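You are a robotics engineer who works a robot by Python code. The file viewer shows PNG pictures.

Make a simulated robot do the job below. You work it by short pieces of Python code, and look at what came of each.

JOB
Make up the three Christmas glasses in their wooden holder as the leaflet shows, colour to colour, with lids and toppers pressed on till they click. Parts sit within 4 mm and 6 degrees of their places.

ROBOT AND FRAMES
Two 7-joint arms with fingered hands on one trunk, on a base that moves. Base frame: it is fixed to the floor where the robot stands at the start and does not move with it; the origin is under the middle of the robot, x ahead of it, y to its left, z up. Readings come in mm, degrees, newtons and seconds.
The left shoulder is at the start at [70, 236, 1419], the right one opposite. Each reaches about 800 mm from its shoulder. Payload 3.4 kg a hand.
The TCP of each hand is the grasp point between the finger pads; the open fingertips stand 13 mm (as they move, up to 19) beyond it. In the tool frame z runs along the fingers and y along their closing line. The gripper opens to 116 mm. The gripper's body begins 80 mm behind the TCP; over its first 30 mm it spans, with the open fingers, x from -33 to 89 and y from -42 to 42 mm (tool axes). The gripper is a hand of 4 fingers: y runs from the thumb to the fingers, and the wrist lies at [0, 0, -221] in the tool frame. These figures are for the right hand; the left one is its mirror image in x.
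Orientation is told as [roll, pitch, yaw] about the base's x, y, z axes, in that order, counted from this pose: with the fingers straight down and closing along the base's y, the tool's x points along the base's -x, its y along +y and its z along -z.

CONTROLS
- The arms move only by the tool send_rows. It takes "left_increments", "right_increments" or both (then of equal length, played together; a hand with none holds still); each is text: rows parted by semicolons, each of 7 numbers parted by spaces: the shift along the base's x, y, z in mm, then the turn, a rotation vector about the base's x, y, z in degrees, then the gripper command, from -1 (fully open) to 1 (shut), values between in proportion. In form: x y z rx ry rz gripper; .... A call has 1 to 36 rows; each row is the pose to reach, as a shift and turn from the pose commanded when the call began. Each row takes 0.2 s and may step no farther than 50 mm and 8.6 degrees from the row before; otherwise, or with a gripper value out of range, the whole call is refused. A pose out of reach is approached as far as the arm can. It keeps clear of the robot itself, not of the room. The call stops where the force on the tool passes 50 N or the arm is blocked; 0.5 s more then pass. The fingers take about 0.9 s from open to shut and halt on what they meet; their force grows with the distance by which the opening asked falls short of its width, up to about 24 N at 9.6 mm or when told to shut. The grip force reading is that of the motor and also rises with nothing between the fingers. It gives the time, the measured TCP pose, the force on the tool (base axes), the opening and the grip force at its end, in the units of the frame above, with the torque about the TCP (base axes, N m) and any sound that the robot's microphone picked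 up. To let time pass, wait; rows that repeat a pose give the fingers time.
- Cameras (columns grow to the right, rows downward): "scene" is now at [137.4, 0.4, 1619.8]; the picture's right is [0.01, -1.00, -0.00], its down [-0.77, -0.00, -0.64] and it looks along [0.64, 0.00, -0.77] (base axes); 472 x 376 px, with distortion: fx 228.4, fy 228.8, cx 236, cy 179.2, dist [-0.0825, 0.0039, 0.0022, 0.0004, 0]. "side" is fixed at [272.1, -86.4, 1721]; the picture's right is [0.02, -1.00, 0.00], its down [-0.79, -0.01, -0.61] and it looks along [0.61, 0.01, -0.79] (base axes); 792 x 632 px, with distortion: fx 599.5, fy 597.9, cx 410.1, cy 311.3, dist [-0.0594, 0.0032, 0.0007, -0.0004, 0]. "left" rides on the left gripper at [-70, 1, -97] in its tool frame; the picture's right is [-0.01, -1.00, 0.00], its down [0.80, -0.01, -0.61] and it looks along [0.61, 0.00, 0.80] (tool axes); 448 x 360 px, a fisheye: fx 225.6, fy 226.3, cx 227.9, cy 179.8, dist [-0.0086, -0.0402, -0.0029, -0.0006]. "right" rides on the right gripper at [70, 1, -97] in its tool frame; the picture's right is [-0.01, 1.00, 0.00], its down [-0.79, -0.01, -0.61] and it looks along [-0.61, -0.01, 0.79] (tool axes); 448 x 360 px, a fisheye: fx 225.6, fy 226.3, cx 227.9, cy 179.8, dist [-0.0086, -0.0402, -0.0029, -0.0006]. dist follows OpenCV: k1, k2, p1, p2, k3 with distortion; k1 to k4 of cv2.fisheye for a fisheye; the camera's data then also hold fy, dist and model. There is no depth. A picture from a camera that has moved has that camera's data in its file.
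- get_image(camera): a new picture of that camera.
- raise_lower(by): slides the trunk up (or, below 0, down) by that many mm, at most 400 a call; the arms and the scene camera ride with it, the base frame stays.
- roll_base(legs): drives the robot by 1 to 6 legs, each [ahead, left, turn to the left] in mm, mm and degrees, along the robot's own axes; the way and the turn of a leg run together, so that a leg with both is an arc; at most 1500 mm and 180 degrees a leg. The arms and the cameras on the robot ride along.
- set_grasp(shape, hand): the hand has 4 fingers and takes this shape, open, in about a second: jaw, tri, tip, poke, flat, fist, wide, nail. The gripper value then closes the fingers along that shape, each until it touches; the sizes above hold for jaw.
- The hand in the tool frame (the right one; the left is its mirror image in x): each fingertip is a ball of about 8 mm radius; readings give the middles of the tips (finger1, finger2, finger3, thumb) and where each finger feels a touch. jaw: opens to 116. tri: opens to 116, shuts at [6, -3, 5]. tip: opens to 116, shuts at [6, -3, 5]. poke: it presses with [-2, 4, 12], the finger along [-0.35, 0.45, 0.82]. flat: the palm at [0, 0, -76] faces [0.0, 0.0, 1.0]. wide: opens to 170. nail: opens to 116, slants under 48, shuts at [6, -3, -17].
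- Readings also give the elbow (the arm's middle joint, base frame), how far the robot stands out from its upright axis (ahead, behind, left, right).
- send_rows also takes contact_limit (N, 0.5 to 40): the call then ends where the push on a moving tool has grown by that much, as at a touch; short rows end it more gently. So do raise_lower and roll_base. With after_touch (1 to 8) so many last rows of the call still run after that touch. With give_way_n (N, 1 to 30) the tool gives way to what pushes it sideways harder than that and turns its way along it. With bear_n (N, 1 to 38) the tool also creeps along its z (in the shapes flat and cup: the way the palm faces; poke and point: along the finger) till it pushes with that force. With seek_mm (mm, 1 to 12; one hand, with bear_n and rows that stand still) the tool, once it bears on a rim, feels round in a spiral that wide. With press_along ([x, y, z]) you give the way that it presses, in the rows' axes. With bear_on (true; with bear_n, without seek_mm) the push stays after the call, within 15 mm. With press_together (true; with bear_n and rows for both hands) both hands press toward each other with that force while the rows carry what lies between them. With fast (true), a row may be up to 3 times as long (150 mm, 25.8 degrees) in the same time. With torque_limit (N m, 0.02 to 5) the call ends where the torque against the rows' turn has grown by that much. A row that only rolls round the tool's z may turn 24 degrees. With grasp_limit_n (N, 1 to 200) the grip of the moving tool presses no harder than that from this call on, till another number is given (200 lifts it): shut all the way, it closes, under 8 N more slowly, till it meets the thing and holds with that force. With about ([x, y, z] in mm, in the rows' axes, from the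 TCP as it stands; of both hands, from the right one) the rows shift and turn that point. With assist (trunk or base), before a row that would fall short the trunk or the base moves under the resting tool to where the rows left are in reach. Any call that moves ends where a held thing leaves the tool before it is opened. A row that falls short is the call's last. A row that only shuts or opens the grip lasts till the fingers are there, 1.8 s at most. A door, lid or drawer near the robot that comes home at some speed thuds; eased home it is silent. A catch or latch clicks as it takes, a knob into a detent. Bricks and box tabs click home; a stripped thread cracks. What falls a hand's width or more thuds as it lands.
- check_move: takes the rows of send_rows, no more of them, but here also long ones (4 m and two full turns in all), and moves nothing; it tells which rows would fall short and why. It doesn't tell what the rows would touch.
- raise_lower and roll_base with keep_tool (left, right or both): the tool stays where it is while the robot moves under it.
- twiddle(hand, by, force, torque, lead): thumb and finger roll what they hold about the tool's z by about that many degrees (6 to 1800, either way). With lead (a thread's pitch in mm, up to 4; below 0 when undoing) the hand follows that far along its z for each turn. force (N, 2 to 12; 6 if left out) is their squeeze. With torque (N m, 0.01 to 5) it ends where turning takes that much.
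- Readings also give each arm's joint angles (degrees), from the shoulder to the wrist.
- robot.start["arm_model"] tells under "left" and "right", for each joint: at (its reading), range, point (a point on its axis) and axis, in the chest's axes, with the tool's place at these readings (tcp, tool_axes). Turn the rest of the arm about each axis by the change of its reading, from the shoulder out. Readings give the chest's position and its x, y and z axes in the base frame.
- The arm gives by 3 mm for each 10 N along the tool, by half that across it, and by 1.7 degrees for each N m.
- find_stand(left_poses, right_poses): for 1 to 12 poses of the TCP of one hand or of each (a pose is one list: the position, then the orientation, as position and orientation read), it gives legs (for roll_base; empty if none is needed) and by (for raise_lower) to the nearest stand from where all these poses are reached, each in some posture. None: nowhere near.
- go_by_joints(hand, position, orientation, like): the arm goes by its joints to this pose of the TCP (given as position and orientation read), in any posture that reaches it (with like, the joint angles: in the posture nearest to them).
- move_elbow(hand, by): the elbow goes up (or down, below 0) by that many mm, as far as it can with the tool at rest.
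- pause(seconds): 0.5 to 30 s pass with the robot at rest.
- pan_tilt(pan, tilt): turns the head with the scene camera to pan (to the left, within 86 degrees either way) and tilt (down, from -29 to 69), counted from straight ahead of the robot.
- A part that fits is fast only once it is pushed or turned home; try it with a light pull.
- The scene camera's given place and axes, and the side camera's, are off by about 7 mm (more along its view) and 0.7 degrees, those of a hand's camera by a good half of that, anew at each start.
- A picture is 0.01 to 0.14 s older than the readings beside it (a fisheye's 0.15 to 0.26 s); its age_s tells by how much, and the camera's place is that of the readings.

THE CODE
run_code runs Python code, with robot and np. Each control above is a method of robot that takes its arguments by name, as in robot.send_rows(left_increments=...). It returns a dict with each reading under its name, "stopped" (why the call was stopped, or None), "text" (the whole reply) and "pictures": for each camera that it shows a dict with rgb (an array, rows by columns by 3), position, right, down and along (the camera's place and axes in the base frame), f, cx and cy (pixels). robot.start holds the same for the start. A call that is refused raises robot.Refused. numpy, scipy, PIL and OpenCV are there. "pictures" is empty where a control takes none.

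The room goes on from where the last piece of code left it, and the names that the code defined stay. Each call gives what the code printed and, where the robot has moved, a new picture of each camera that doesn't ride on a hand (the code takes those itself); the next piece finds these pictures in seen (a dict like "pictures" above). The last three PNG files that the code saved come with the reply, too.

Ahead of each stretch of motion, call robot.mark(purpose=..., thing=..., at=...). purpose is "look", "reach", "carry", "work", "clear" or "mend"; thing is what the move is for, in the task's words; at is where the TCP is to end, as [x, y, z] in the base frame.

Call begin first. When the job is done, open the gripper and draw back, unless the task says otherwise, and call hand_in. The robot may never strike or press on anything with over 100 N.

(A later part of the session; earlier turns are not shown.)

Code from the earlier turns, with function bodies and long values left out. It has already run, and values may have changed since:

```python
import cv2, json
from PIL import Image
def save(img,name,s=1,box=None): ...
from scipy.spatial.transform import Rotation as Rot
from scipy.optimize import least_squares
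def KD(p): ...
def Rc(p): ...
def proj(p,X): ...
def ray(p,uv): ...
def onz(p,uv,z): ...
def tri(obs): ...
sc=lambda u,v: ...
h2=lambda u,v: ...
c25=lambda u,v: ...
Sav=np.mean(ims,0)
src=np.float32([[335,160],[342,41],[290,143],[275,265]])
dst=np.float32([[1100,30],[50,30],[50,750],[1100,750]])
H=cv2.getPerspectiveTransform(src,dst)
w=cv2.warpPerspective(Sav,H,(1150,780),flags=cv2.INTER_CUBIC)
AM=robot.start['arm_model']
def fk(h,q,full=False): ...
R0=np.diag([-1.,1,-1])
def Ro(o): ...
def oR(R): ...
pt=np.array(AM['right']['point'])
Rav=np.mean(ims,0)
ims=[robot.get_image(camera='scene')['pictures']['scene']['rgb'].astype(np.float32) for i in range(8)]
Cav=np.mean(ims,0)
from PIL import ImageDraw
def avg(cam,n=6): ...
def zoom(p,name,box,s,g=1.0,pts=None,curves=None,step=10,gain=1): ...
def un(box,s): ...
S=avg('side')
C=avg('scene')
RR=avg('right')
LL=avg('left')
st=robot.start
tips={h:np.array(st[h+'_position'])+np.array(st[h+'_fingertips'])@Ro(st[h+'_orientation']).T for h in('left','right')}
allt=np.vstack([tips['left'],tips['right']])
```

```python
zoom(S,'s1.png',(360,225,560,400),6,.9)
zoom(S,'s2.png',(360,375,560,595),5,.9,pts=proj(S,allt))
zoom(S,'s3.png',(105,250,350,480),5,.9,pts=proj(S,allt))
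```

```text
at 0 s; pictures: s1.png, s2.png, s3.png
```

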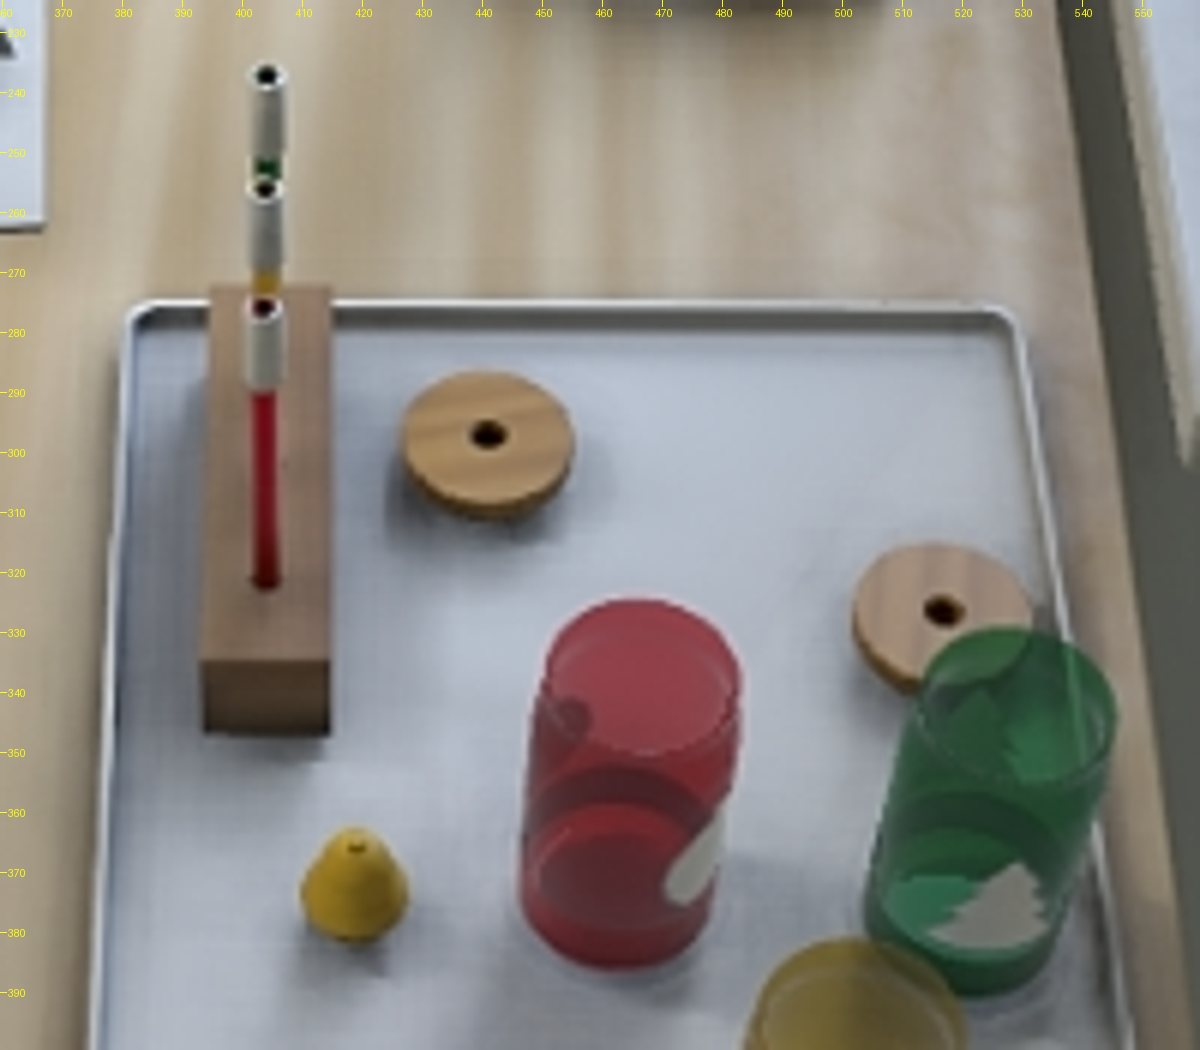

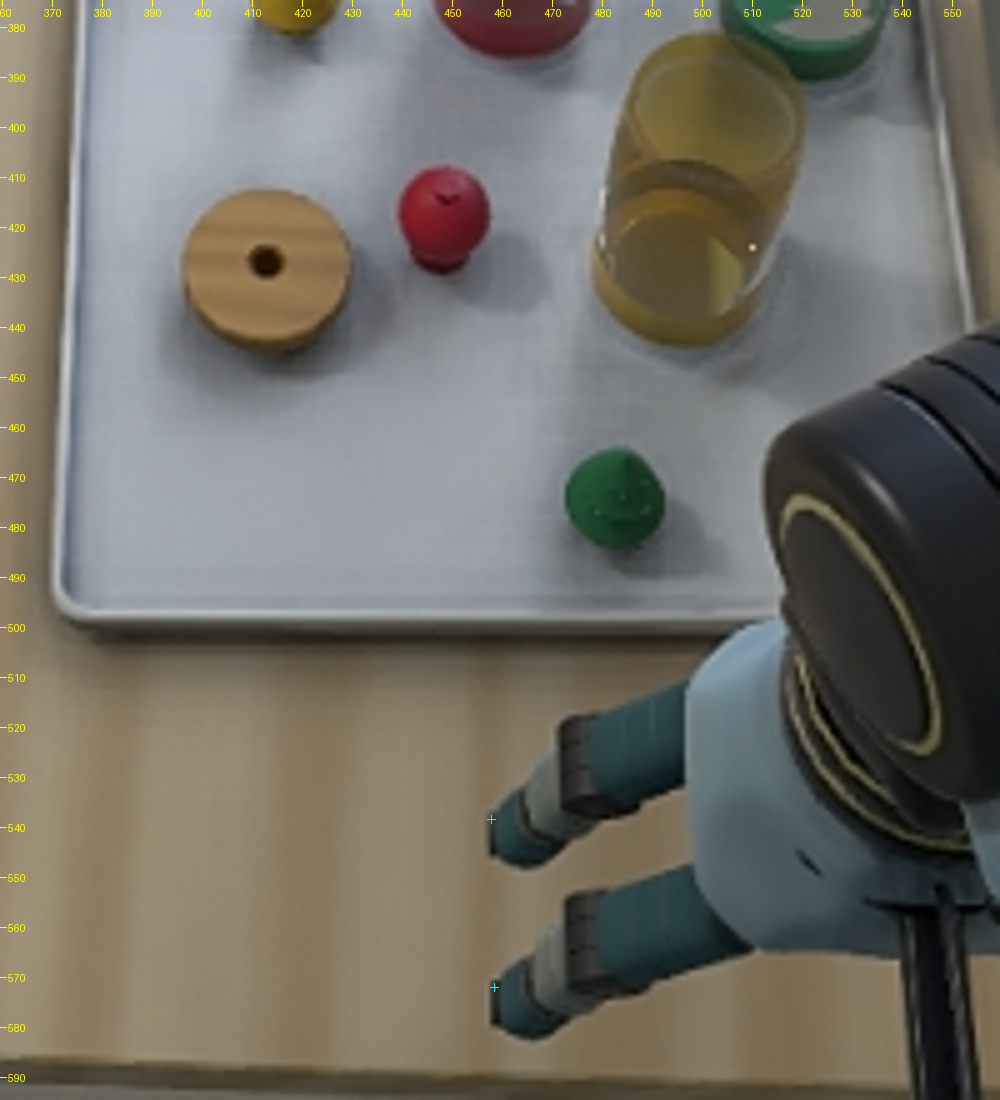

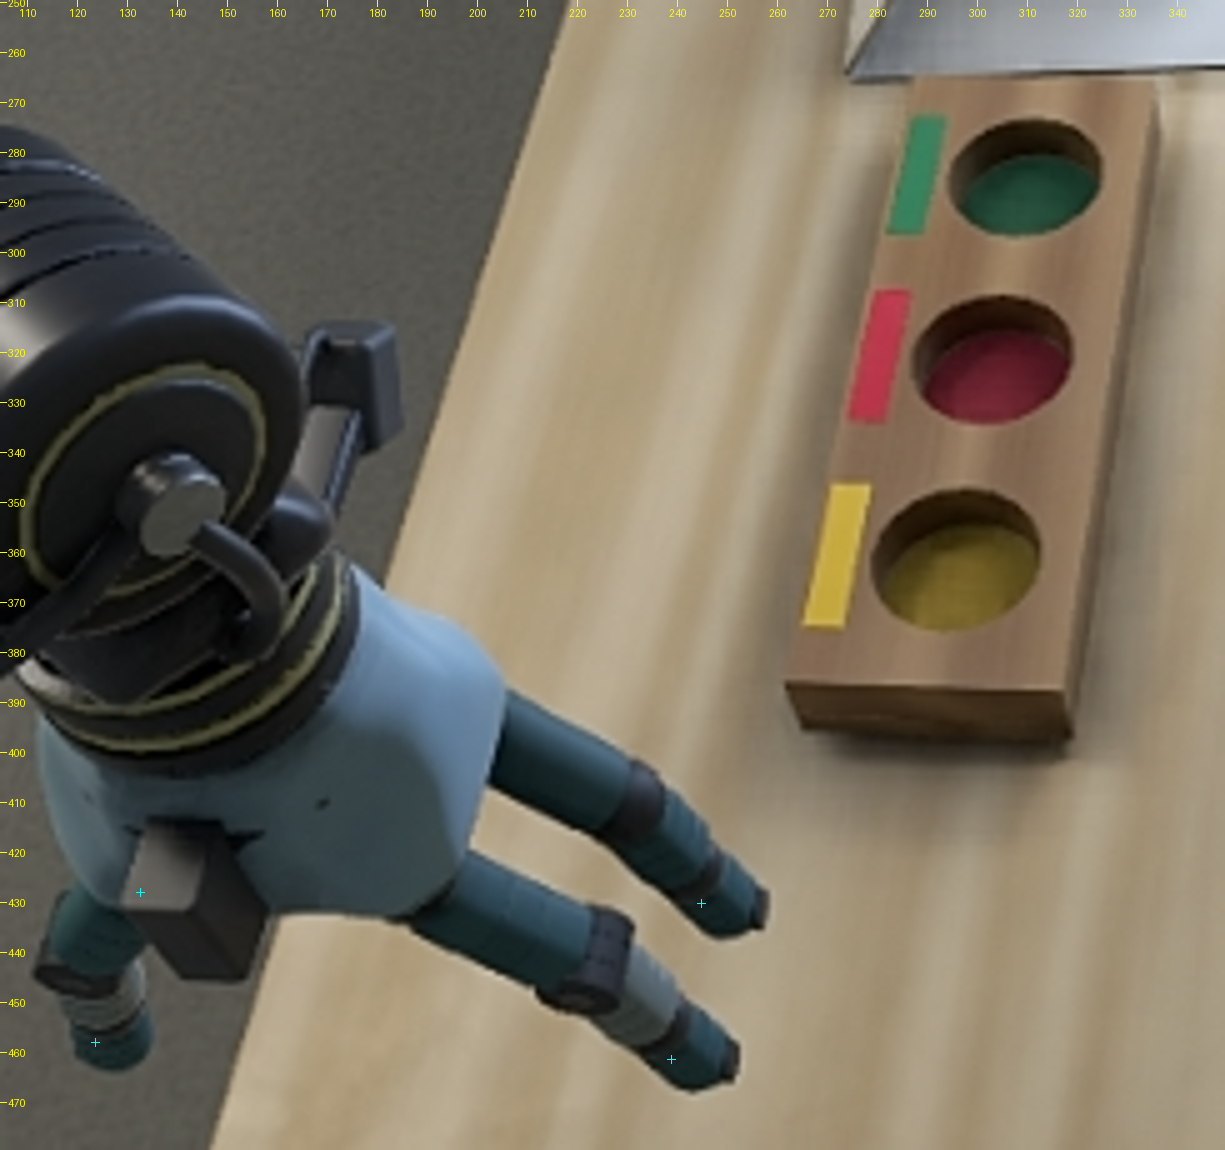

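```python
S['cam']='side';C['cam']='scene';RR['cam']='right';LL['cam']='left'
COR={c:np.zeros(6) for c in('side','scene','right','left')}
def cor(p,c=None):
    c=COR[p['cam']] if c is None else c
    R=Rc(p);q=dict(p);q['position']=np.array(p['position'])+R.T@c[:3]
    R2=Rot.from_rotvec(np.radians(c[3:])).as_matrix()@R
    q['right'],q['down'],q['along']=R2;return q
OBS=[];KNOWN={}
def ob(p,f,sig=.5,**kw):
    for n,xy in kw.items(): OBS.append((n,p,np.array(f(*xy)),sig))
idn=lambda x,y:(x,y)
ob(RR,un((160,155),6),lid1=(807,393),trayFL=(1055,94),trayFR=(67,102),gtip=(489,279),rtip=(641,490),ytip=(739,636),blkFLt=(815,697),blkFRt=(729,701),blkFLb=(806,627),srb=(762,736),boxL=(480,901),boxR=(311,904),blkBRt=(680,839))
ob(C,un((135,120),6),lid1=(714,455),trayFL=(628,606),lid2=(754,191),lid3=(931,249),hg=(456,169),hr=(447,242),hy=(438,323),tabL=(51,781),tabR=(1127,795),boxL=(781,46),boxR=(887,43),leafR=(579,127),leafL=(371,137),holFRb=(491,403),blkFLb=(655,295),blkFRb=(701,295),sg=(677,41))
ob(C,un((135,120),6),sig=.8,tl2=(382,425),tl3=(111,425),tr0=(896,680),tr1=(886,611))
ob(LL,un((320,0),6),lid1=(288,76),trayFL=(99,349),trayFR=(650,534),gtip=(551,403),tabR=(597,806))
ob(LL,h2,sig=.8,tabL=(279,228));ob(RR,un((130,0),4),sig=.8,tabR=(84,368));ob(S,idn,sig=.8,tabL=(119.5,572.5))
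ob(S,un((360,225),6),lid2=(488,434),lid3=(943,610),ytip=(357,840),blkFLt=(201,660),blkFRt=(329,660),blkFLb=(204,735),blkFRb=(329,736),blkBRt=(333,287),srb=(265,579),sg=(266,75),sy=(265,188),sr=(264,307),leafR=(45,229))
ob(S,un((360,375),5),lid1=(266,261),trayFL=(63,611),gtip=(626,458),rtip=(447,190))
ob(S,un((360,375),5),sig=1.2,tr1=(524,840),tr0=(528,1011))
ob(S,un((105,250),5),hg=(1025,177),hr=(993,359),hy=(956,559),holFRb=(1073,738),leafL=(848,80))
ob(S,un((105,250),5),sig=1.2,tl1=(725,908),tl2=(698,1062),tl3=(113,1036))
ob(S,idn,sig=.8,boxL=(459.5,223),boxR=(508.5,221))
print(tips)
KNOWN=dict(tr0=tips['right'][0],tr1=tips['right'][1],tl1=tips['left'][3],tl2=tips['left'][2],tl3=tips['left'][1])
PRI=dict(side=[4,4,7,.5,.5,.5],scene=[4,4,7,.5,.5,.5],right=[2.5,2.5,3.5,.3,.3,.3],left=[2.5,2.5,3.5,.3,.3,.3])
PT={}
def BA(extra=None,verbose=True):
    cnt={}
    for n,p,uv,s in OBS: cnt.setdefault(n,[]).append((p,uv))
    names=[n for n in cnt if n not in KNOWN and len(cnt[n])>1]
    cams=list(COR)
    x0=np.concatenate([COR[c] for c in cams]+[PT[n] if n in PT else tri([(cor(p),uv) for p,uv in cnt[n]])[0] for n in names])
    use=[o for o in OBS if o[0] in names or o[0] in KNOWN]
    groups={}
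    for o in use: groups.setdefault(id(o[1]),[]).append(o)
    def res(x,det=False):
        cc={c:x[6*i:6*i+6] for i,c in enumerate(cams)}
        X={n:x[24+3*i:27+3*i] for i,n in enumerate(names)};X.update(KNOWN)
        r=[cc[c]/np.array(PRI[c]) for c in cams];D=[]
        for g in groups.values():
            p=g[0][1];e=proj(cor(p,cc[p['cam']]),[X[o[0]] for o in g])-np.array([o[2] for o in g])
            r.append((e/np.array([o[3] for o in g])[:,None]).ravel())
            if det: D+=[(o[0],p['cam'],ee) for o,ee in zip(g,e)]
        if extra: r.append(np.array(extra(X),float))
        return (cc,X,D) if det else np.concatenate(r)
    s=least_squares(res,x0,loss='soft_l1',f_scale=2)
    cc,X,D=res(s.x,True);COR.update(cc);PT.update(X)
    if verbose:
        print(COR);print('cost',s.cost,len(s.fun))
        print([(n,c,e.round(1).tolist()) for n,c,e in D if np.abs(e).max()>.9])
        for n in names: print(n,X[n].round(1),end='; ')
def ex(X):
    z=lambda n:X[n][2]
    return [(z(a)-z(b))/1.0 for a,b in [('lid1','lid2'),('lid1','lid3'),('hg','hr'),('hr','hy'),('tabL','tabR'),('tabL','boxL'),('boxL','boxR'),('holFRb','tabL'),('trayFL','trayFR'),('blkFLt','blkFRt'),('blkFLt','blkBRt'),('blkFLt','srb'),('blkFLb','blkFRb')]]
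BA(ex)
```

```text
{'left': array([[ 582.88,  242.54, 1093.02],
       [ 545.38,  241.98, 1092.82],
       [ 545.22,  109.68, 1091.98],
       [ 583.82,  109.74, 1092.48]]), 'right': array([[ 449.39, -137.59, 1020.05],
       [ 486.49, -137.99, 1020.58],
       [ 486.49, -269.49, 1019.25],
       [ 448.99, -269.19, 1019.42]])}
{'side': array([-3.5 , -0.65,  8.16,  0.05,  0.41,  0.38]), 'scene': array([ 1.65, -1.1 ,  7.58, -0.46, -0.07, -0.08]), 'right': array([-1.08,  1.19,  4.2 , -0.19,  0.1 ,  0.67]), 'left': array([-1.77,  0.56, -3.45,  0.02,  0.39, -0.1 ])}
cost 17.421251890230593 175
[('tabR', 'right', [-0.3, 1.0]), ('tr1', 'side', [-0.1, -0.9]), ('tr0', 'side', [-0.4, -1.1])]
lid1 [730.4 -74.2 822.5]; trayFL [613.8 -13.8 812.7]; trayFR [ 619.9 -305.2  812.4]; gtip [ 652.3 -185.5  849.5]; rtip [ 743.3 -132.5  850.7]; ytip [834.3 -82.8 851. ]; blkFLt [902.8 -34.9 842.1]; blkFRt [903.4 -73.  841.9]; blkFLb [897.8 -35.1 809.3]; srb [933.4 -52.8 842.4]; boxL [1239.7 -164.7  798.7]; boxR [1248.4 -272.2  798.8]; blkBRt [1052.2  -70.8  841.9]; lid2 [1008.  -121.7  822.5]; lid3 [ 941.  -262.   822.5]; hg [1022.8  132.3  833.3]; hr [934.5 132.7 833.3]; hy [846.5 133.7 833.3]; tabL [490.8 352.3 798.4]; tabR [ 483.6 -324.   798.3]; leafR [1104.7   28.1  810.4]; leafL [1092.9  217.2  809.8]; holFRb [795.8  90.9 798.4]; blkFRb [898.4 -73.1 809.3]; sg [1027.8  -51.3  963. ];
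at 0 s; pictures: none, as the robot has not moved
```

```python
Sc,Cc,Rr,Ll=cor(S),cor(C),cor(RR),cor(LL)
fc=un((130,230),5);fr=un((130,0),4)
print('legs',[onz(Cc,fc(*uv),0) for uv in[(286,351),(310,351),(750,359),(780,360)]],[onz(Rr,fr(*uv),0) for uv in[(304,203),(335,203),(806,243)]])
print('low shelf',tri([(Cc,fc(752,342)),(Rr,fr(335,208))]),'up shelf',tri([(Cc,fc(810,254)),(Rr,fr(303,250))]))
print('skirting foot',[onz(Cc,fc(*uv),0) for uv in[(829,320),(873,720)]],[onz(Rr,fr(*uv),0) for uv in[(244,20),(245,220)]],onz(Ll,h2(616,365),0))
print('sill',tri([(Sc,(558.5,295)),(Cc,un((135,120),6)(1026,176)),(Rr,un((160,155),6)(124,817))]))
print('sill far',onz(Sc,(513,10),900))
print('back wall',[onz(Ll,h2(*uv),0) for uv in [(400,367),(100,358),(600,368)]])
print('lamp',tri([(Cc,c25(304,780)),(Rr,fr(1055,257))]),[onz(Cc,c25(*uv),15) for uv in[(362,770),(248,795),(320,722),(290,846)]])
print('btn',tri([(Cc,fc(405,683)),(Ll,h2(481,281))]),tri([(Cc,fc(657,684)),(Ll,h2(580,284))]))
print(repr(robot.start['text']))
zoom(LL,'l.png',(205,100,335,215),8,.55)
zoom(C,'c.png',(170,330,310,376),8,.55)
```

```text
legs [array([490.15, 321.73,   0.  ]), array([490.81, 290.22,   0.  ]), array([ 483.52, -282.93,    0.  ]), array([ 481.81, -321.99,    0.  ])] [array([ 480.17, -319.47,    0.  ]), array([ 481.53, -282.39,    0.  ]), array([484.6 , 315.17,   0.  ])]
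low shelf (array([ 482.8, -274.1,   89.3]), [[0.4, 0.3], [0.5, 0.3]]) up shelf (array([ 486.2, -275.5,  444.9]), [[-0.0, -0.0], [-0.0, -0.0]])
skirting foot [array([ 530.41, -393.39,    0.  ]), array([  94.42, -383.93,    0.  ])] [array([ 229.62, -386.78,    0.  ]), array([ 498.12, -391.63,    0.  ])] [-296.06 -383.95    0.  ]
sill (array([ 987. , -340.2,  860.1]), [[1.2, 0.2], [-0.5, 0.0], [-0.1, 0.2]])
sill far [2035.47 -336.48  900.  ]
back wall [array([-309.22,  368.79,    0.  ]), array([-278.06, 1757.34,    0.  ]), array([-309.57, -326.04,    0.  ])]
lamp (array([394.5, 714.1,  54.6]), [[0.0, 0.0], [0.0, 0.0]]) [array([431.25, 585.91,  15.  ]), array([357.67, 869.91,  15.  ]), array([545.09, 729.33,  15.  ]), array([251.96, 726.2 ,  15.  ])]
btn (array([135.7, 120.8, 231.3]), [[0.4, -0.1], [-0.4, 0.1]]) (array([ 136.2, -123.5,  235. ]), [[0.3, -0.2], [-0.4, 0.1]])
't: 0.0\nleft_position: [563.9, 176.1, 1097.5]\nleft_orientation: [0.1, 0.0, 0.1]\nleft_force: [0.3, 0.1, -0.2]\nleft_wrist_torque: [0.0, 0.0, 0.02]\nleft_finger_gap: 115.9\nleft_finger_force: 0.0\nleft_shape: jaw\nleft_fingertips: [[-19.1, 66.4, 4.6], [18.4, 65.9, 4.8], [18.8, -66.4, 5.4], [-19.8, -66.4, 4.9]]\nleft_joint angles: [64.2, 27.9, -65.9, 71.1, -115.2, 92.6, -52.2]\nleft_elbow: [303.5, 341.2, 1320.1]\nright_position: [467.9, -203.7, 1024.7]\nright_orientation: [0.1, 0.1, 0.0]\nright_force: [-0.3, -0.5, 0.9]\nright_wrist_torque: [-0.04, -0.01, 0.0]\nright_finger_gap: 115.8\nright_finger_force: 0.1\nright_shape: jaw\nright_fingertips: [[18.5, 66.1, 4.8], [-18.6, 65.7, 4.2], [-18.6, -65.8, 5.3], [18.9, -65.5, 5.2]]\nright_joint angles: [23.1, 23.6, -27.4, 95.6, 31.7, -105.0, -61.7]\nright_elbow: [194.2, -333.6, 1192.8]\ntrunk travel left (down, up): [-925.0, 15.0]\nrobot x, y, heading: [-2.5, 0.7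, 0.1]\nstands out: [659.0, 263.0, 417.0, 406.0]\nchest position: [4.3, 1.6, 1419.4]\nchest axes: [[1.0, 0.0, -0.003], [0.0, 1.0, 0.0], [0.003, 0.0, 1.0]]\nhead pan, tilt: [0.3, 49.7]'
at 0 s; pictures: l.png, c.png
```

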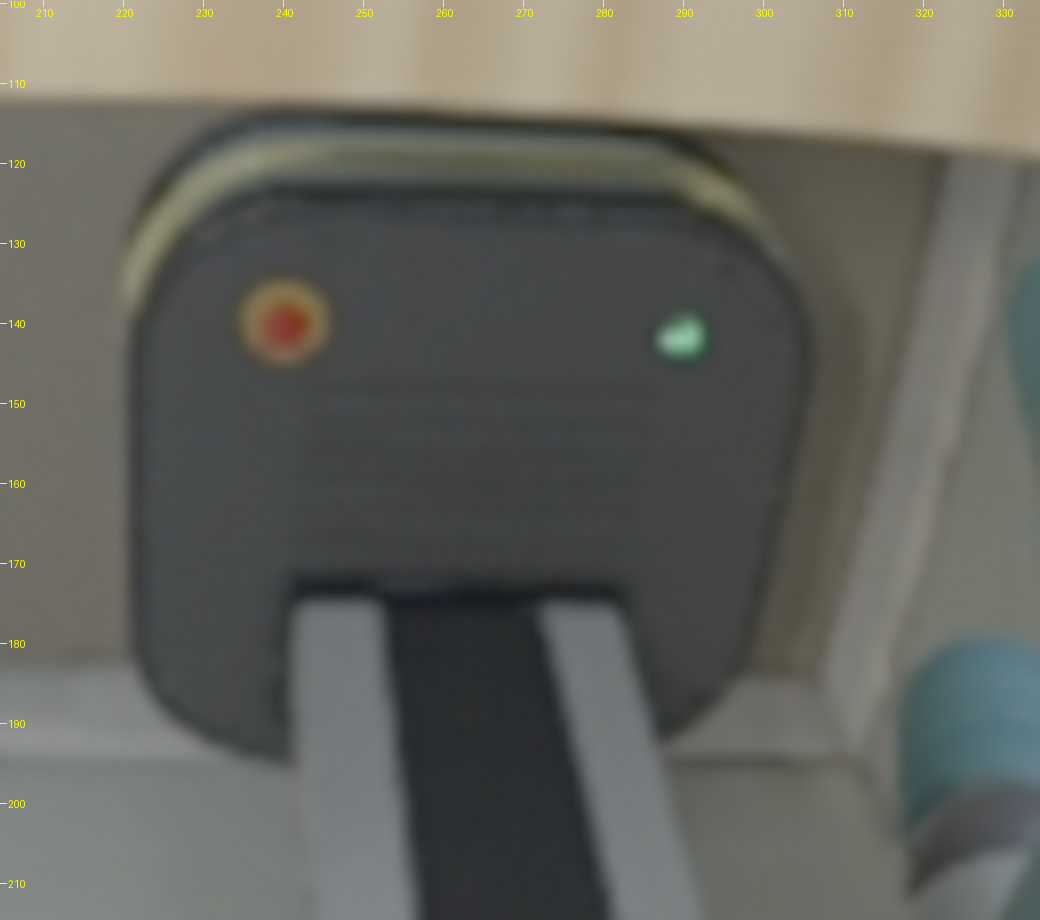

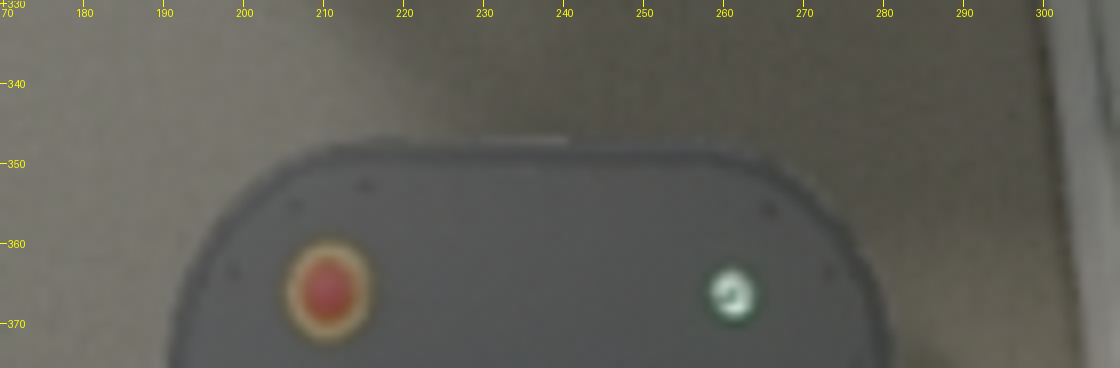

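```python
fl=un((205,100),8);f8=un((170,330),8)
for z in (215,):
    print([onz(Ll,fl(*uv),z)[:2].round().tolist() for uv in [(440,186),(280,186),(190,228),(132,340),(130,500),(135,660),(190,735),(280,765),(700,720),(750,660),(785,490),(812,350),(770,255),(690,203)]])
    print([onz(Cc,f8(*uv),z)[:2].round().tolist() for uv in [(168,360),(205,230),(280,165),(370,140),(540,142),(720,145),(810,190),(865,255),(893,360)]])
print('bumper',[onz(Ll,fl(*uv),40)[:2].round().tolist() for uv in [(300,106),(200,140),(140,200),(120,280),(680,125),(760,200)]])
print('column',[onz(Ll,fl(*uv),215)[:2].round().tolist() for uv in [(285,580),(625,590)]])
# glasses: fit cylinder rims
def circ(c,r,n=48):
    a=np.linspace(0,2*np.pi,n,endpoint=False);return np.array(c)+r*np.stack([np.cos(a),np.sin(a),0*a],1)
fs1=un((360,225),6);fs2=un((360,375),5);fR=un((160,155),6);fC=un((135,120),6)
print('red top',tri([(Sc,fs1(643,677)),(Rr,fR(543,820)),(Cc,fC(830,250))]))
print('green top',tri([(Sc,fs1(1017,706)),(Rr,fR(257,805)),(Cc,fC(971,258))]))
print('yel top',tri([(Sc,fs2(713,112)),(Rr,fR(394,664)),(Cc,fC(925,368))]))
for n in('sg','sy','sr'):
    print(n,[onz(cor(p),uv,963) for m,p,uv,s in OBS if m==n])
print('lid dia',np.linalg.norm(onz(Sc,fs2(182,263),822.5)-onz(Sc,fs2(352,263),822.5)),np.linalg.norm(onz(Sc,fs2(248,261),822.5)-onz(Sc,fs2(284,261),822.5)))
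fs3=un((105,250),5)
print('hole dia',np.linalg.norm(onz(Sc,fs3(872,562),833.3)-onz(Sc,fs3(1041,557),833.3)))
print('glass dia',np.linalg.norm(onz(Sc,fs1(544,680),900)-onz(Sc,fs1(742,680),900)))
print('straw dia',np.linalg.norm(onz(Sc,fs1(246,330),955)-onz(Sc,fs1(283,330),955)),np.linalg.norm(onz(Sc,fs1(251,420),920)-onz(Sc,fs1(277,420),920)))
print('leaflet top',tri([(Sc,(335,160)),(Cc,c25(553,245))]),onz(Sc,(342,41),1060),onz(Sc,(335,160),1060),onz(Sc,(367,139),802),onz(Sc,(367,263),802),onz(Sc,(275,265),802))
```

```text
[[223.0, 30.0], [220.0, 124.0], [193.0, 177.0], [117.0, 212.0], [0.0, 215.0], [-131.0, 213.0], [-198.0, 175.0], [-226.0, 109.0], [-183.0, -197.0], [-128.0, -225.0], [15.0, -222.0], [122.0, -221.0], [187.0, -181.0], [219.0, -124.0]]
[[98.0, 219.0], [167.0, 203.0], [203.0, 159.0], [218.0, 102.0], [218.0, -6.0], [216.0, -120.0], [191.0, -176.0], [155.0, -208.0], [100.0, -220.0]]
bumper [[206.0, 103.0], [181.0, 170.0], [135.0, 211.0], [73.0, 226.0], [204.0, -163.0], [150.0, -230.0]]
column [[-62.0, 112.0], [-68.0, -122.0]]
red top (array([ 843.2, -159.2,  919.5]), [[0.1, 0.6], [0.7, -0.7], [0.3, -0.5]])
green top (array([ 836.3, -259.4,  918.6]), [[-0.3, 0.8], [-0.1, -0.3], [0.1, -0.4]])
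yel top (array([ 732.1, -209.9,  920.8]), [[0.6, 1.0], [0.6, -0.7], [0.0, -0.7]])
sg [array([1027.65,  -51.57,  963.  ]), array([1027.89,  -51.27,  963.  ])]
sy [array([982.44, -52.46, 963.  ])]
sr [array([937.15, -53.65, 963.  ])]
lid dia 55.819488288157714 11.825326287139946
hole dia 59.30969505734805
glass dia 55.01282932902034
straw dia 10.332502696020194 7.442335473670595
leaflet top (array([1118.8,   71.9, 1059.4]), [[-0.8, -0.4], [0.3, 0.2]]) [1532.2    99.29 1060.  ] [1116.89   70.29 1060.  ] [1532.95   59.17  802.  ] [1111.55   29.1   802.  ] [1101.71  218.54  802.  ]
at 0 s; pictures: none, as the robot has not moved
```

```python
def Rz(a): return Rot.from_euler('z',a,degrees=True).as_matrix()
def RT(yaw,tilt=0): return Rz(yaw)@Rot.from_euler('y',-tilt,degrees=True).as_matrix()@R0
print(RT(0,10)[:,2])
lo=np.array(AM['right']['range'])[:,0];hi=np.array(AM['right']['range'])[:,1]
def chest(bx,by,th,z):
    R=Rz(th);return np.array([bx,by,z])+R@np.array([6.8,0.9,0]),R
def ik(h,X,R,ch,q0,wel=0.0,qref=None):
    c,Rch=ch;Xl=Rch.T@(np.array(X,float)-c);Rl=Rch.T@R
    mid=(lo+hi)/2;half=(hi-lo)/2
    def res(q):
        x,Rr,p=fk(h,q,True)
        m=np.maximum(0,np.abs(q-mid)-(half-25))
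        return np.concatenate([(x-Xl),Rot.from_matrix(Rr@Rl.T).as_rotvec()*300,0.02*m,0.001*(q-(q0 if qref is None else qref))])
    s=least_squares(res,np.clip(q0,lo+1,hi-1),bounds=(lo,hi),max_nfev=60)
    x,Rr,p=fk(h,s.x,True)
    return s.x,np.linalg.norm(s.fun[:6]),c+p@Rch.T
keys=[('gG',(836,-259,895),-80,10),('hG',(1023,132,910),10,10),('hGup',(1023,132,970),10,10),('gY',(732,-210,895),-30,0),('hY',(846,134,910),10,0),
('lid1',(730,-74,822),-20,8),('lidG',(1023,132,945),10,8),('lid2',(1008,-122,822),-15,8),('lid3',(941,-262,822),-30,8),
('sG',(1028,-51,945),-8,12),('sGup',(1023,132,1100),10,12),('tG',(652,-185,825),-45,8),('tGp',(1023,132,1020),10,8),('tR',(743,-132,830),-30,0),('tY',(834,-83,825),-20,0)]
for th,by,z in [(60,90,1200),(72,45,1200),(72,45,1160)]:
    ch=chest(215,by,th,z);print('---',th,by,z,ch[0]+ch[1]@[65.7,-236,0])
    for n,X,yaw,t in keys:
        q,e,p=ik('right',X,RT(yaw,t),ch,np.array([30,60,-20,60,20,-90,-60.]))
        print(n,q.round(),'err %.1f'%e,'elbow',p[3].round(),'margin %.0f'%np.minimum(q-lo,hi-q).min())
```

```text
[ 0.17  0.   -0.98]
--- 60 90 1200 [ 454.85   35.24 1200.  ]
gG [ -38.   33.   86.   86.   33. -106.  -21.] err 0.0 elbow [ 542. -163. 1030.] margin 9
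hG [ 32.  59.   0.  53.  44. -90. -72.] err 0.0 elbow [ 708.    2. 1097.] margin 25
hGup [ 42.  70. -19.  55.  60. -92. -67.] err 0.0 elbow [ 719.  -17. 1144.] margin 23
gY [ -53.   15.   86.  110.   58. -107.  -59.] err 0.0 elbow [ 436. -190. 1044.] margin 8
hY [-33.  70.  34. 102.  73. -94. -40.] err 0.0 elbow [ 671. -115. 1121.] margin 21
lid1 [-45.   6.  61. 127.  36. -96. -51.] err 0.0 elbow [ 411. -146.  998.] margin 17
lidG [ 42.  66. -16.  50.  56. -92. -70.] err 0.0 elbow [ 718.   -3. 1131.] margin 23
lid2 [ -7.  64.  34.  36.  52. -76. -76.] err 0.0 elbow [ 680.  -82. 1093.] margin 34
lid3 [-37.  57.  65.  40.  54. -76. -75.] err 0.0 elbow [ 631. -145. 1090.] margin 29
sG [-11.  69.  42.  57.  51. -90. -69.] err 0.0 elbow [ 684.  -91. 1116.] margin 25
sGup [  83.   74.  -52.   53.   63. -102.  -68.] err 0.0 elbow [ 726.   -9. 1206.] margin 13
tG [-47. -12.  79. 128.  39. -94. -50.] err 0.0 elbow [ 330. -120. 1010.] margin 11
tGp [ 62.  72. -37.  50.  63. -97. -69.] err 0.0 elbow [ 726.   -5. 1174.] margin 18
tR [ -48.   14.   70.  114.   50. -100.  -49.] err 0.0 elbow [ 442. -171. 1019.] margin 15
tY [-44.  35.  59.  97.  54. -95. -49.] err 0.0 elbow [ 542. -170. 1039.] margin 20
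--- 72 45 1200 [ 461.    41.3 1200. ]
gG [ -47.   24.   95.   86.   38. -104.  -19.] err 0.0 elbow [ 538. -169. 1041.] margin 11
hG [  4.  64.  28.  56.  47. -90. -71.] err 0.0 elbow [ 711.   -5. 1096.] margin 25
hGup [ -8.  77.  28.  59.  64. -91. -66.] err 0.0 elbow [ 723.  -25. 1148.] margin 24
gY [ -54.    4.   94.  110.   57. -107.  -61.] err 0.0 elbow [ 438. -182. 1042.] margin 8
hY [-46.  57.  54. 104.  69. -98. -41.] err 0.0 elbow [ 666. -110. 1097.] margin 17
lid1 [-47.  -4.  70. 128.  38. -94. -51.] err 0.0 elbow [ 410. -147. 1006.] margin 16
lidG [  2.  74.  20.  54.  61. -90. -68.] err 0.0 elbow [ 723.  -13. 1136.] margin 25
lid2 [-34.  59.  60.  39.  56. -75. -75.] err 0.0 elbow [ 679.  -88. 1093.] margin 32
lid3 [-44.  46.  86.  41.  45. -79. -77.] err 0.0 elbow [ 633. -135. 1078.] margin 22
sG [-39.  62.  72.  59.  52. -91. -69.] err 0.0 elbow [ 685.  -93. 1115.] margin 24
sGup [ 16. 101. -10.  56.  90. -91. -64.] err 0.0 elbow [ 721.  -29. 1254.] margin 24
tG [-48. -22.  86. 127.  41. -92. -50.] err 0.0 elbow [ 329. -120. 1020.] margin 1
tGp [ -7.  86.  23.  54.  75. -93. -66.] err 0.0 elbow [ 729.  -19. 1191.] margin 22
tR [ -48.    3.   79.  114.   49. -100.  -50.] err 0.0 elbow [ 442. -161. 1015.] margin 15
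tY [-46.  24.  71.  98.  51. -97. -52.] err 0.0 elbow [ 539. -157. 1026.] margin 18
--- 72 45 1160 [ 461.    41.3 1160. ]
gG [ -51.   26.   98.   88.   41. -109.  -18.] err 0.0 elbow [ 543. -179. 1017.] margin 6
hG [ -4.  73.  27.  58.  59. -90. -67.] err 0.0 elbow [ 720.  -20. 1091.] margin 25
hGup [ -8.  81.  30.  59.  66. -94. -66.] err 0.0 elbow [ 726.  -24. 1127.] margin 21
gY [ -66.   64.  147.    4.   11. -102. -102.] err 166.9 elbow [ 667. -139. 1138.] margin 0
hY [ -47.   59.   61.  105.   72. -103.  -40.] err 0.0 elbow [ 673. -109. 1070.] margin 12
lid1 [ -49.   -2.   75.  132.   43. -101.  -49.] err 0.0 elbow [ 419. -156.  973.] margin 12
lidG [ -5.  82.  21.  55.  71. -91. -66.] err 0.0 elbow [ 727.  -20. 1130.] margin 24
lid2 [-35.  57.  70.  46.  48. -84. -74.] err 0.0 elbow [ 674.  -95. 1052.] margin 31
lid3 [-41.  46.  96.  48.  35. -88. -79.] err 0.0 elbow [ 631. -133. 1033.] margin 25
sG [-42.  65.  78.  60.  52. -96. -69.] err 0.0 elbow [ 690.  -93. 1089.] margin 19
sGup [  86.   84.  -46.   51.   57. -109.  -71.] err 0.0 elbow [ 733.    7. 1177.] margin 6
tG [ -47.  -21.   93.  132.   45. -100.  -50.] err 0.0 elbow [ 335. -123.  979.] margin 2
tGp [ 43.  88. -21.  52.  71. -99. -68.] err 0.0 elbow [ 731.  -10. 1163.] margin 16
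tR [ -52.    5.   83.  118.   54. -105.  -47.] err 0.0 elbow [ 447. -175.  990.] margin 10
tY [ -49.   26.   75.  102.   55. -102.  -49.] err 0.0 elbow [ 544. -166. 1001.] margin 13
at 0 s; pictures: none, as the robot has not moved
```

```python
from scipy.spatial.transform import Slerp
ST=dict(robot.start);GR={'left':-1.,'right':-1.}
def upd(r,show=True,h='right'):
    for k,v in r.items():
        if k not in('pictures',): ST[k]=v
    if show:
        print('t',r.get('t'),'stopped:',r.get('stopped'),'| pos',r.get(h+'_position'),'ori',r.get(h+'_orientation'),'F',r.get(h+'_force'),'T',r.get(h+'_wrist_torque'),'gap',r.get(h+'_finger_gap'),'gf',r.get(h+'_finger_force'))
        print('   q',r.get(h+'_joint angles'),'elbow',r.get(h+'_elbow'),'chest',r.get('chest position'))
        known=set(robot.start)|{'taken'}
        for k,v in r.items():
            if k not in known and not k.startswith('left' if h=='right' else 'right'): print('   ',k,v)
    return r
def pose(h='right'): return np.array(ST[h+'_position'],float),Ro(ST[h+'_orientation'])
def g_of(gap): return float(np.clip(1-gap/58,-1,1))
def plan(wps,h='right',v=42,w=7.5,blend=45,acc=14,vend=6,start=None):
    """wps: (X,R,grip) with None = keep; returns list of absolute (X,R,g) rows on a rounded path"""
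    X0,R0_=pose(h) if start is None else start
    W=[(X0,R0_,GR[h])]
    for X,R,g in wps: W.append((W[-1][0] if X is None else np.array(X,float),W[-1][1] if R is None else R,W[-1][2] if g is None else g))
    n=len(W);sl=Slerp(range(n),Rot.from_matrix([a[1] for a in W]));Xs=np.array([a[0] for a in W])
    L=np.linalg.norm(np.diff(Xs,axis=0),axis=1)
    us=np.linspace(0,n-1,(n-1)*200+1)
    Pp=np.stack([np.interp(us,range(n),Xs[:,k]) for k in range(3)],1)
    for i in range(1,n-1):
        if min(L[i-1],L[i])<1e-3: continue
        b=min(blend,.5*L[i-1],.5*L[i]);a1=b/L[i-1];a2=b/L[i]
        A=Xs[i]+(Xs[i-1]-Xs[i])*a1;B=Xs[i]+(Xs[i+1]-Xs[i])*a2
        m=(us>=i-a1)&(us<=i+a2);t=np.where(us[m]<i,.5*(us[m]-(i-a1))/a1,.5+.5*(us[m]-i)/a2)[:,None]
        Pp[m]=(1-t)**2*A+2*t*(1-t)*Xs[i]+t**2*B
    Rs=sl(us);da=np.degrees((Rs[1:]*Rs[:-1].inv()).magnitude())
    ds=np.maximum(np.maximum(np.linalg.norm(np.diff(Pp,axis=0),axis=1),da*v/w),1e-4);s=np.concatenate([[0],np.cumsum(ds)])
    sm=.5*(s[1:]+s[:-1]);vv=np.minimum(v,np.minimum(np.sqrt(36+2*acc*sm),np.sqrt(vend**2+2*acc*.6*(s[-1]-sm))))
    T=np.concatenate([[0],np.cumsum(ds/vv)]);N=max(1,int(np.ceil(T[-1])))
    uu=np.interp(np.arange(1,N+1)*T[-1]/N,T,us)
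    return [(np.array([np.interp(u,us,Pp[:,k]) for k in range(3)]),sl(min(u,n-1)).as_matrix(),float(np.interp(u,range(n),[a[2] for a in W]))) for u in uu]
def txt(rows,h='right',base=None):
    X0,R0_=pose(h) if base is None else base
    return '; '.join(' '.join('%.2f'%a for a in np.concatenate([X-X0,np.degrees(Rot.from_matrix(R@R0_.T).as_rotvec())]))+' %.3f'%g for X,R,g in rows)
def chk(rows,h='right'):
    if len(rows)>36: rows=[rows[i] for i in np.linspace(0,len(rows)-1,36).round().astype(int)]
    print(len(rows),'rows:',robot.check_move(**{h+'_increments':txt(rows,h)})['text'])
def run(rows,h='right',show=True,**kw):
    for i in range(0,len(rows),36):
        part=rows[i:i+36];r=robot.send_rows(**{h+'_increments':txt(part,h)},**kw);GR[h]=part[-1][2];upd(r,show,h)
        if r['stopped']: break
    return r
rows=plan([((310,270,980),None,0.6)],'left');chk(rows,'left')
th=np.radians(60);V=np.array([[np.sin(th),-(1-np.cos(th))],[1-np.cos(th),np.sin(th)]])/th
leg=np.linalg.solve(V,np.array([213+2.5,90-.7]));print(leg)
for f in np.linspace(0,1,7)[1:]:
    t=th*f;b=np.array([[np.sin(t),-(1-np.cos(t))],[1-np.cos(t),np.sin(t)]])/th@leg;R2=Rz(np.degrees(t))[:2,:2]
    print(b.round(),'Relbow',(b+R2@[194,-334]).round(),'Rhand',(b+R2@[468,-204]).round(),'Lhand to lamp',np.linalg.norm(b+R2@[380,270]-[394,714]).round())
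```

```text
10 rows: every row is in reach
left fingertips at the last pose, as now bent (base frame): [[328.0, 335.0, 976.0], [290.0, 335.0, 976.0], [290.0, 203.0, 976.0], [328.0, 203.0, 976.0]]
[242.19 -31.85]
[41. -2.] Relbow [ 290. -297.] Rhand [ 537. -121.] Lhand to lamp 385.0
[81.  4.] Relbow [ 377. -244.] Rhand [590. -28.] Lhand to lamp 330.0
[120.  16.] Relbow [ 455. -176.] Rhand [627.  73.] Lhand to lamp 286.0
[156.  35.] Relbow [519. -97.] Rhand [645. 179.] Lhand to lamp 258.0
[188.  59.] Relbow [569.  -7.] Rhand [645. 287.] Lhand to lamp 254.0
[216.  89.] Relbow [602.  90.] Rhand [626. 393.] Lhand to lamp 274.0
at 0 s; pictures: scene, side
```

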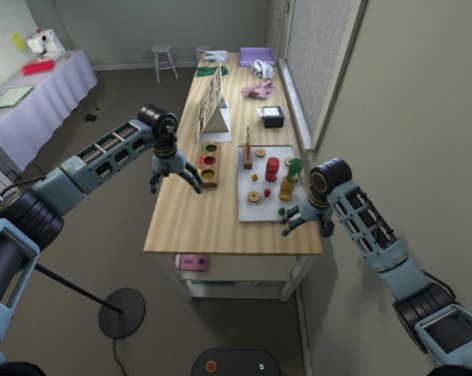

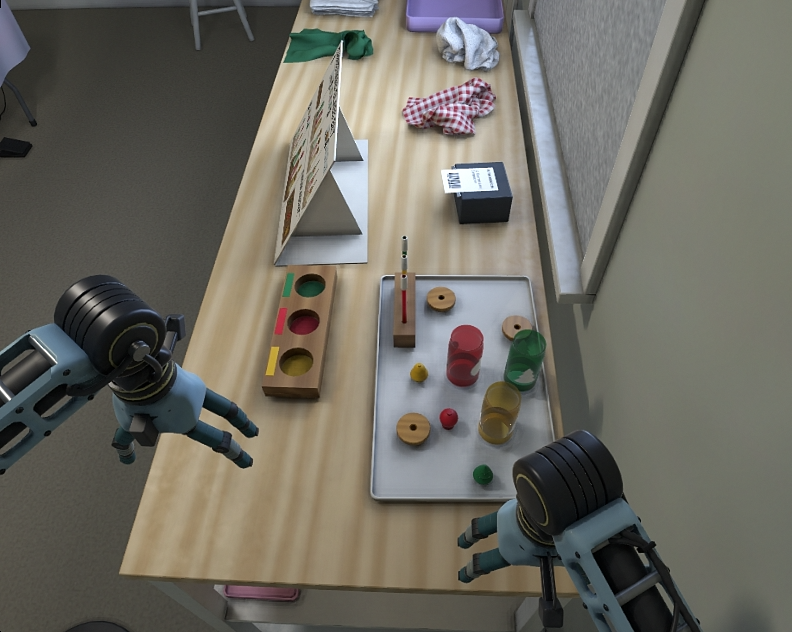

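```python
robot.mark(purpose='clear',thing='left hand, out of the way of the lamp before driving up to the table',at=[290,265,980])
r=run(plan([((290,265,980),None,None)],'left'),'left')
print(r['text'])
```

```text
t 3.3 stopped: None | pos [288.4, 264.9, 980.9] ori [0.1, 0.0, 0.1] F [-0.1, -0.5, 0.3] T [0.02, -0.03, -0.01] gap 115.9 gf 0.1
   q [30.0, 73.6, -73.8, 127.7, -130.1, 68.2, -30.2] elbow [128.3, 492.1, 1333.1] chest [2.8, 0.8, 1418.7]
    left joints allow a turn about the tool's z of [140.0, -250.0]
t: 3.3
left_position: [288.4, 264.9, 980.9]
left_orientation: [0.1, 0.0, 0.1]
left_force: [-0.1, -0.5, 0.3]
left_wrist_torque: [0.02, -0.03, -0.01]
left_finger_gap: 115.9
left_finger_force: 0.1
left_shape: jaw
left_fingertips: [[-19.1, 66.4, 4.6], [18.4, 65.9, 4.8], [18.8, -66.4, 5.4], [-19.8, -66.4, 4.9]]
left_joint angles: [30.0, 73.6, -73.8, 127.7, -130.1, 68.2, -30.2]
left_elbow: [128.3, 492.1, 1333.1]
right_position: [468.5, -204.9, 1026.7]
right_orientation: [0.1, 0.1, 0.0]
right_force: [0.9, 0.3, -0.6]
right_wrist_torque: [0.03, 0.01, 0.03]
right_finger_gap: 115.8
right_finger_force: 0.0
right_shape: jaw
right_fingertips: [[18.5, 66.1, 4.8], [-18.6, 65.7, 4.2], [-18.6, -65.8, 5.3], [18.9, -65.5, 5.2]]
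right_joint angles: [23.4, 23.5, -27.4, 95.1, 31.7, -105.0, -61.8]
right_elbow: [193.8, -330.5, 1195.5]
left joints allow a turn about the tool's z of: [140.0, -250.0]
trunk travel left (down, up): [-925.0, 15.0]
robot x, y, heading: [-2.5, 0.7, 0.1]
stands out: [517.0, 263.0, 559.0, 405.0]
chest position: [2.8, 0.8, 1418.7]
chest axes: [[1.0, 0.0, -0.002], [0.0, 1.0, -0.0006], [0.002, 0.0006, 1.0]]
head pan, tilt: [0.3, 49.7]
at 3 s; pictures: scene, side
```

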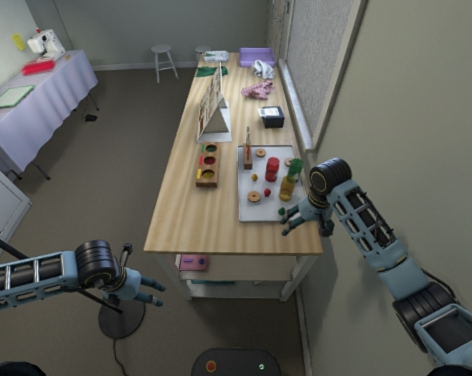

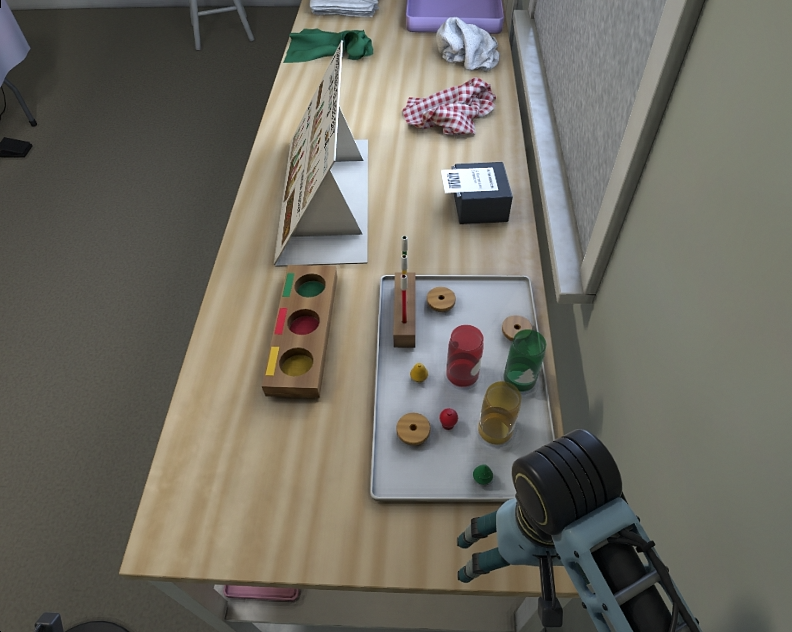

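```python
robot.mark(purpose='reach',thing='stand at the table from which the holder and the glasses are in reach',at=[626,393,1026])
r=upd(robot.roll_base(legs=[[240,-31,60]]))
print(r['robot x, y, heading'],r['stands out'],r['left_position'],r['left_elbow'])
```

```text
t 6.9 stopped: None | pos [621.9, 396.1, 1025.5] ori [0.0, 0.2, 60.4] F [0.7, 0.2, -0.1] T [0.0, 0.01, 0.04] gap 115.8 gf 0.0
   q [23.4, 23.5, -27.4, 95.1, 31.7, -104.9, -61.8] elbow [600.6, 97.1, 1195.4] chest [213.6, 92.9, 1418.1]
[212.7, 91.1, 60.5] [517.0, 263.0, 559.0, 405.0] [125.7, 471.9, 980.3] [-149.3, 444.5, 1331.4]
at 7 s; pictures: scene, side
```

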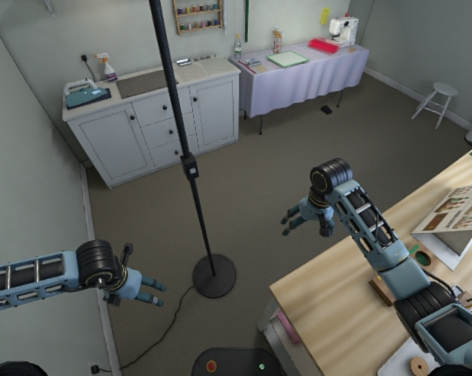

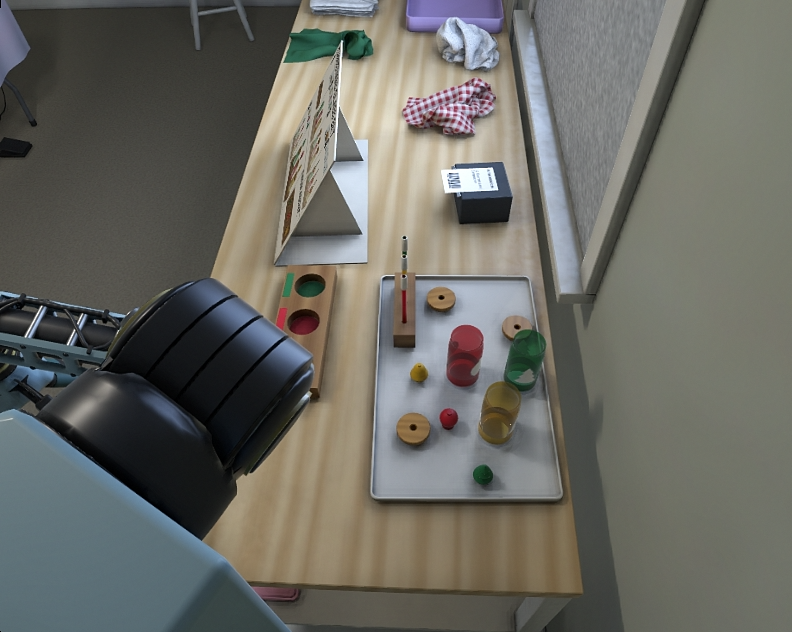

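```python
def Ry(a): return Rot.from_euler('y',a,degrees=True).as_matrix()
def Rx(a): return Rot.from_euler('x',a,degrees=True).as_matrix()
X,R=np.array(robot.start['right_position']),Ro(robot.start['right_orientation'])
CAMP=R.T@(RR['position']-X);CAMR=Rc(RR)@R;print(CAMP,CAMR)
def simcam(X,R):
    p=dict(RR);p['position']=np.array(X)+R@CAMP;p['right'],p['down'],p['along']=CAMR@R.T;return cor(p)
Rl=Ry(-65)@RT(-90);Xl=np.array([940,295,1110])+221*Rl[:,2];print(Xl,oR(Rl))
p=simcam(Xl,Rl);print(p['position'],proj(p,[(1101,218,802),(1525,248,802),(1117,70,1060),(1532,99,1060),(1319,190,880)]))
def curch(dz=0):
    A=np.array(ST['chest axes']).T;return np.array(ST['chest position'])+[0,0,dz],A
print(ik('right',Xl+[0,0,210],Rl,curch(),np.array(ST['right_joint angles'])))
rowsL=plan([((860,380,1110),Ry(-25)@RT(-15),None),(Xl+[0,0,210],Rl,None)],blend=150);chk(rowsL)
```

```text
[ 68.47   0.77 -99.68] [[-0.01  1.    0.  ]
 [-0.79 -0.01 -0.61]
 [-0.61 -0.01  0.79]]
[1140.29  295.   1016.6 ] [ 65.  -0. -90.]
[1052.18  359.99 1057.3 ] [[ 54.8  196.7 ]
 [216.83  79.99]
 [253.23 340.92]
 [316.83 157.21]
 [200.04 144.58]]
(array([ 54.28,  28.74,  14.  ,  39.43, -35.5 , -44.27,  44.43]), np.float64(0.004351539501237428), array([[ 393.07,   66.48, 1418.35],
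       [ 451.23,   33.44, 1418.39],
       [ 514.47,   64.72, 1376.42],
       [ 673.86,  146.48, 1303.13],
       [ 762.18,  194.15, 1289.38],
       [ 939.53,  294.99, 1320.12],
       [ 989.39,  295.  , 1296.91]]))
25 rows: every row is in reach
right fingertips at the last pose, as now bent (base frame): [[1172.0, 313.0, 1285.0], [1172.0, 275.0, 1285.0], [1117.0, 275.0, 1165.0], [1117.0, 313.0, 1165.0]]
at 7 s; pictures: scene, side
```

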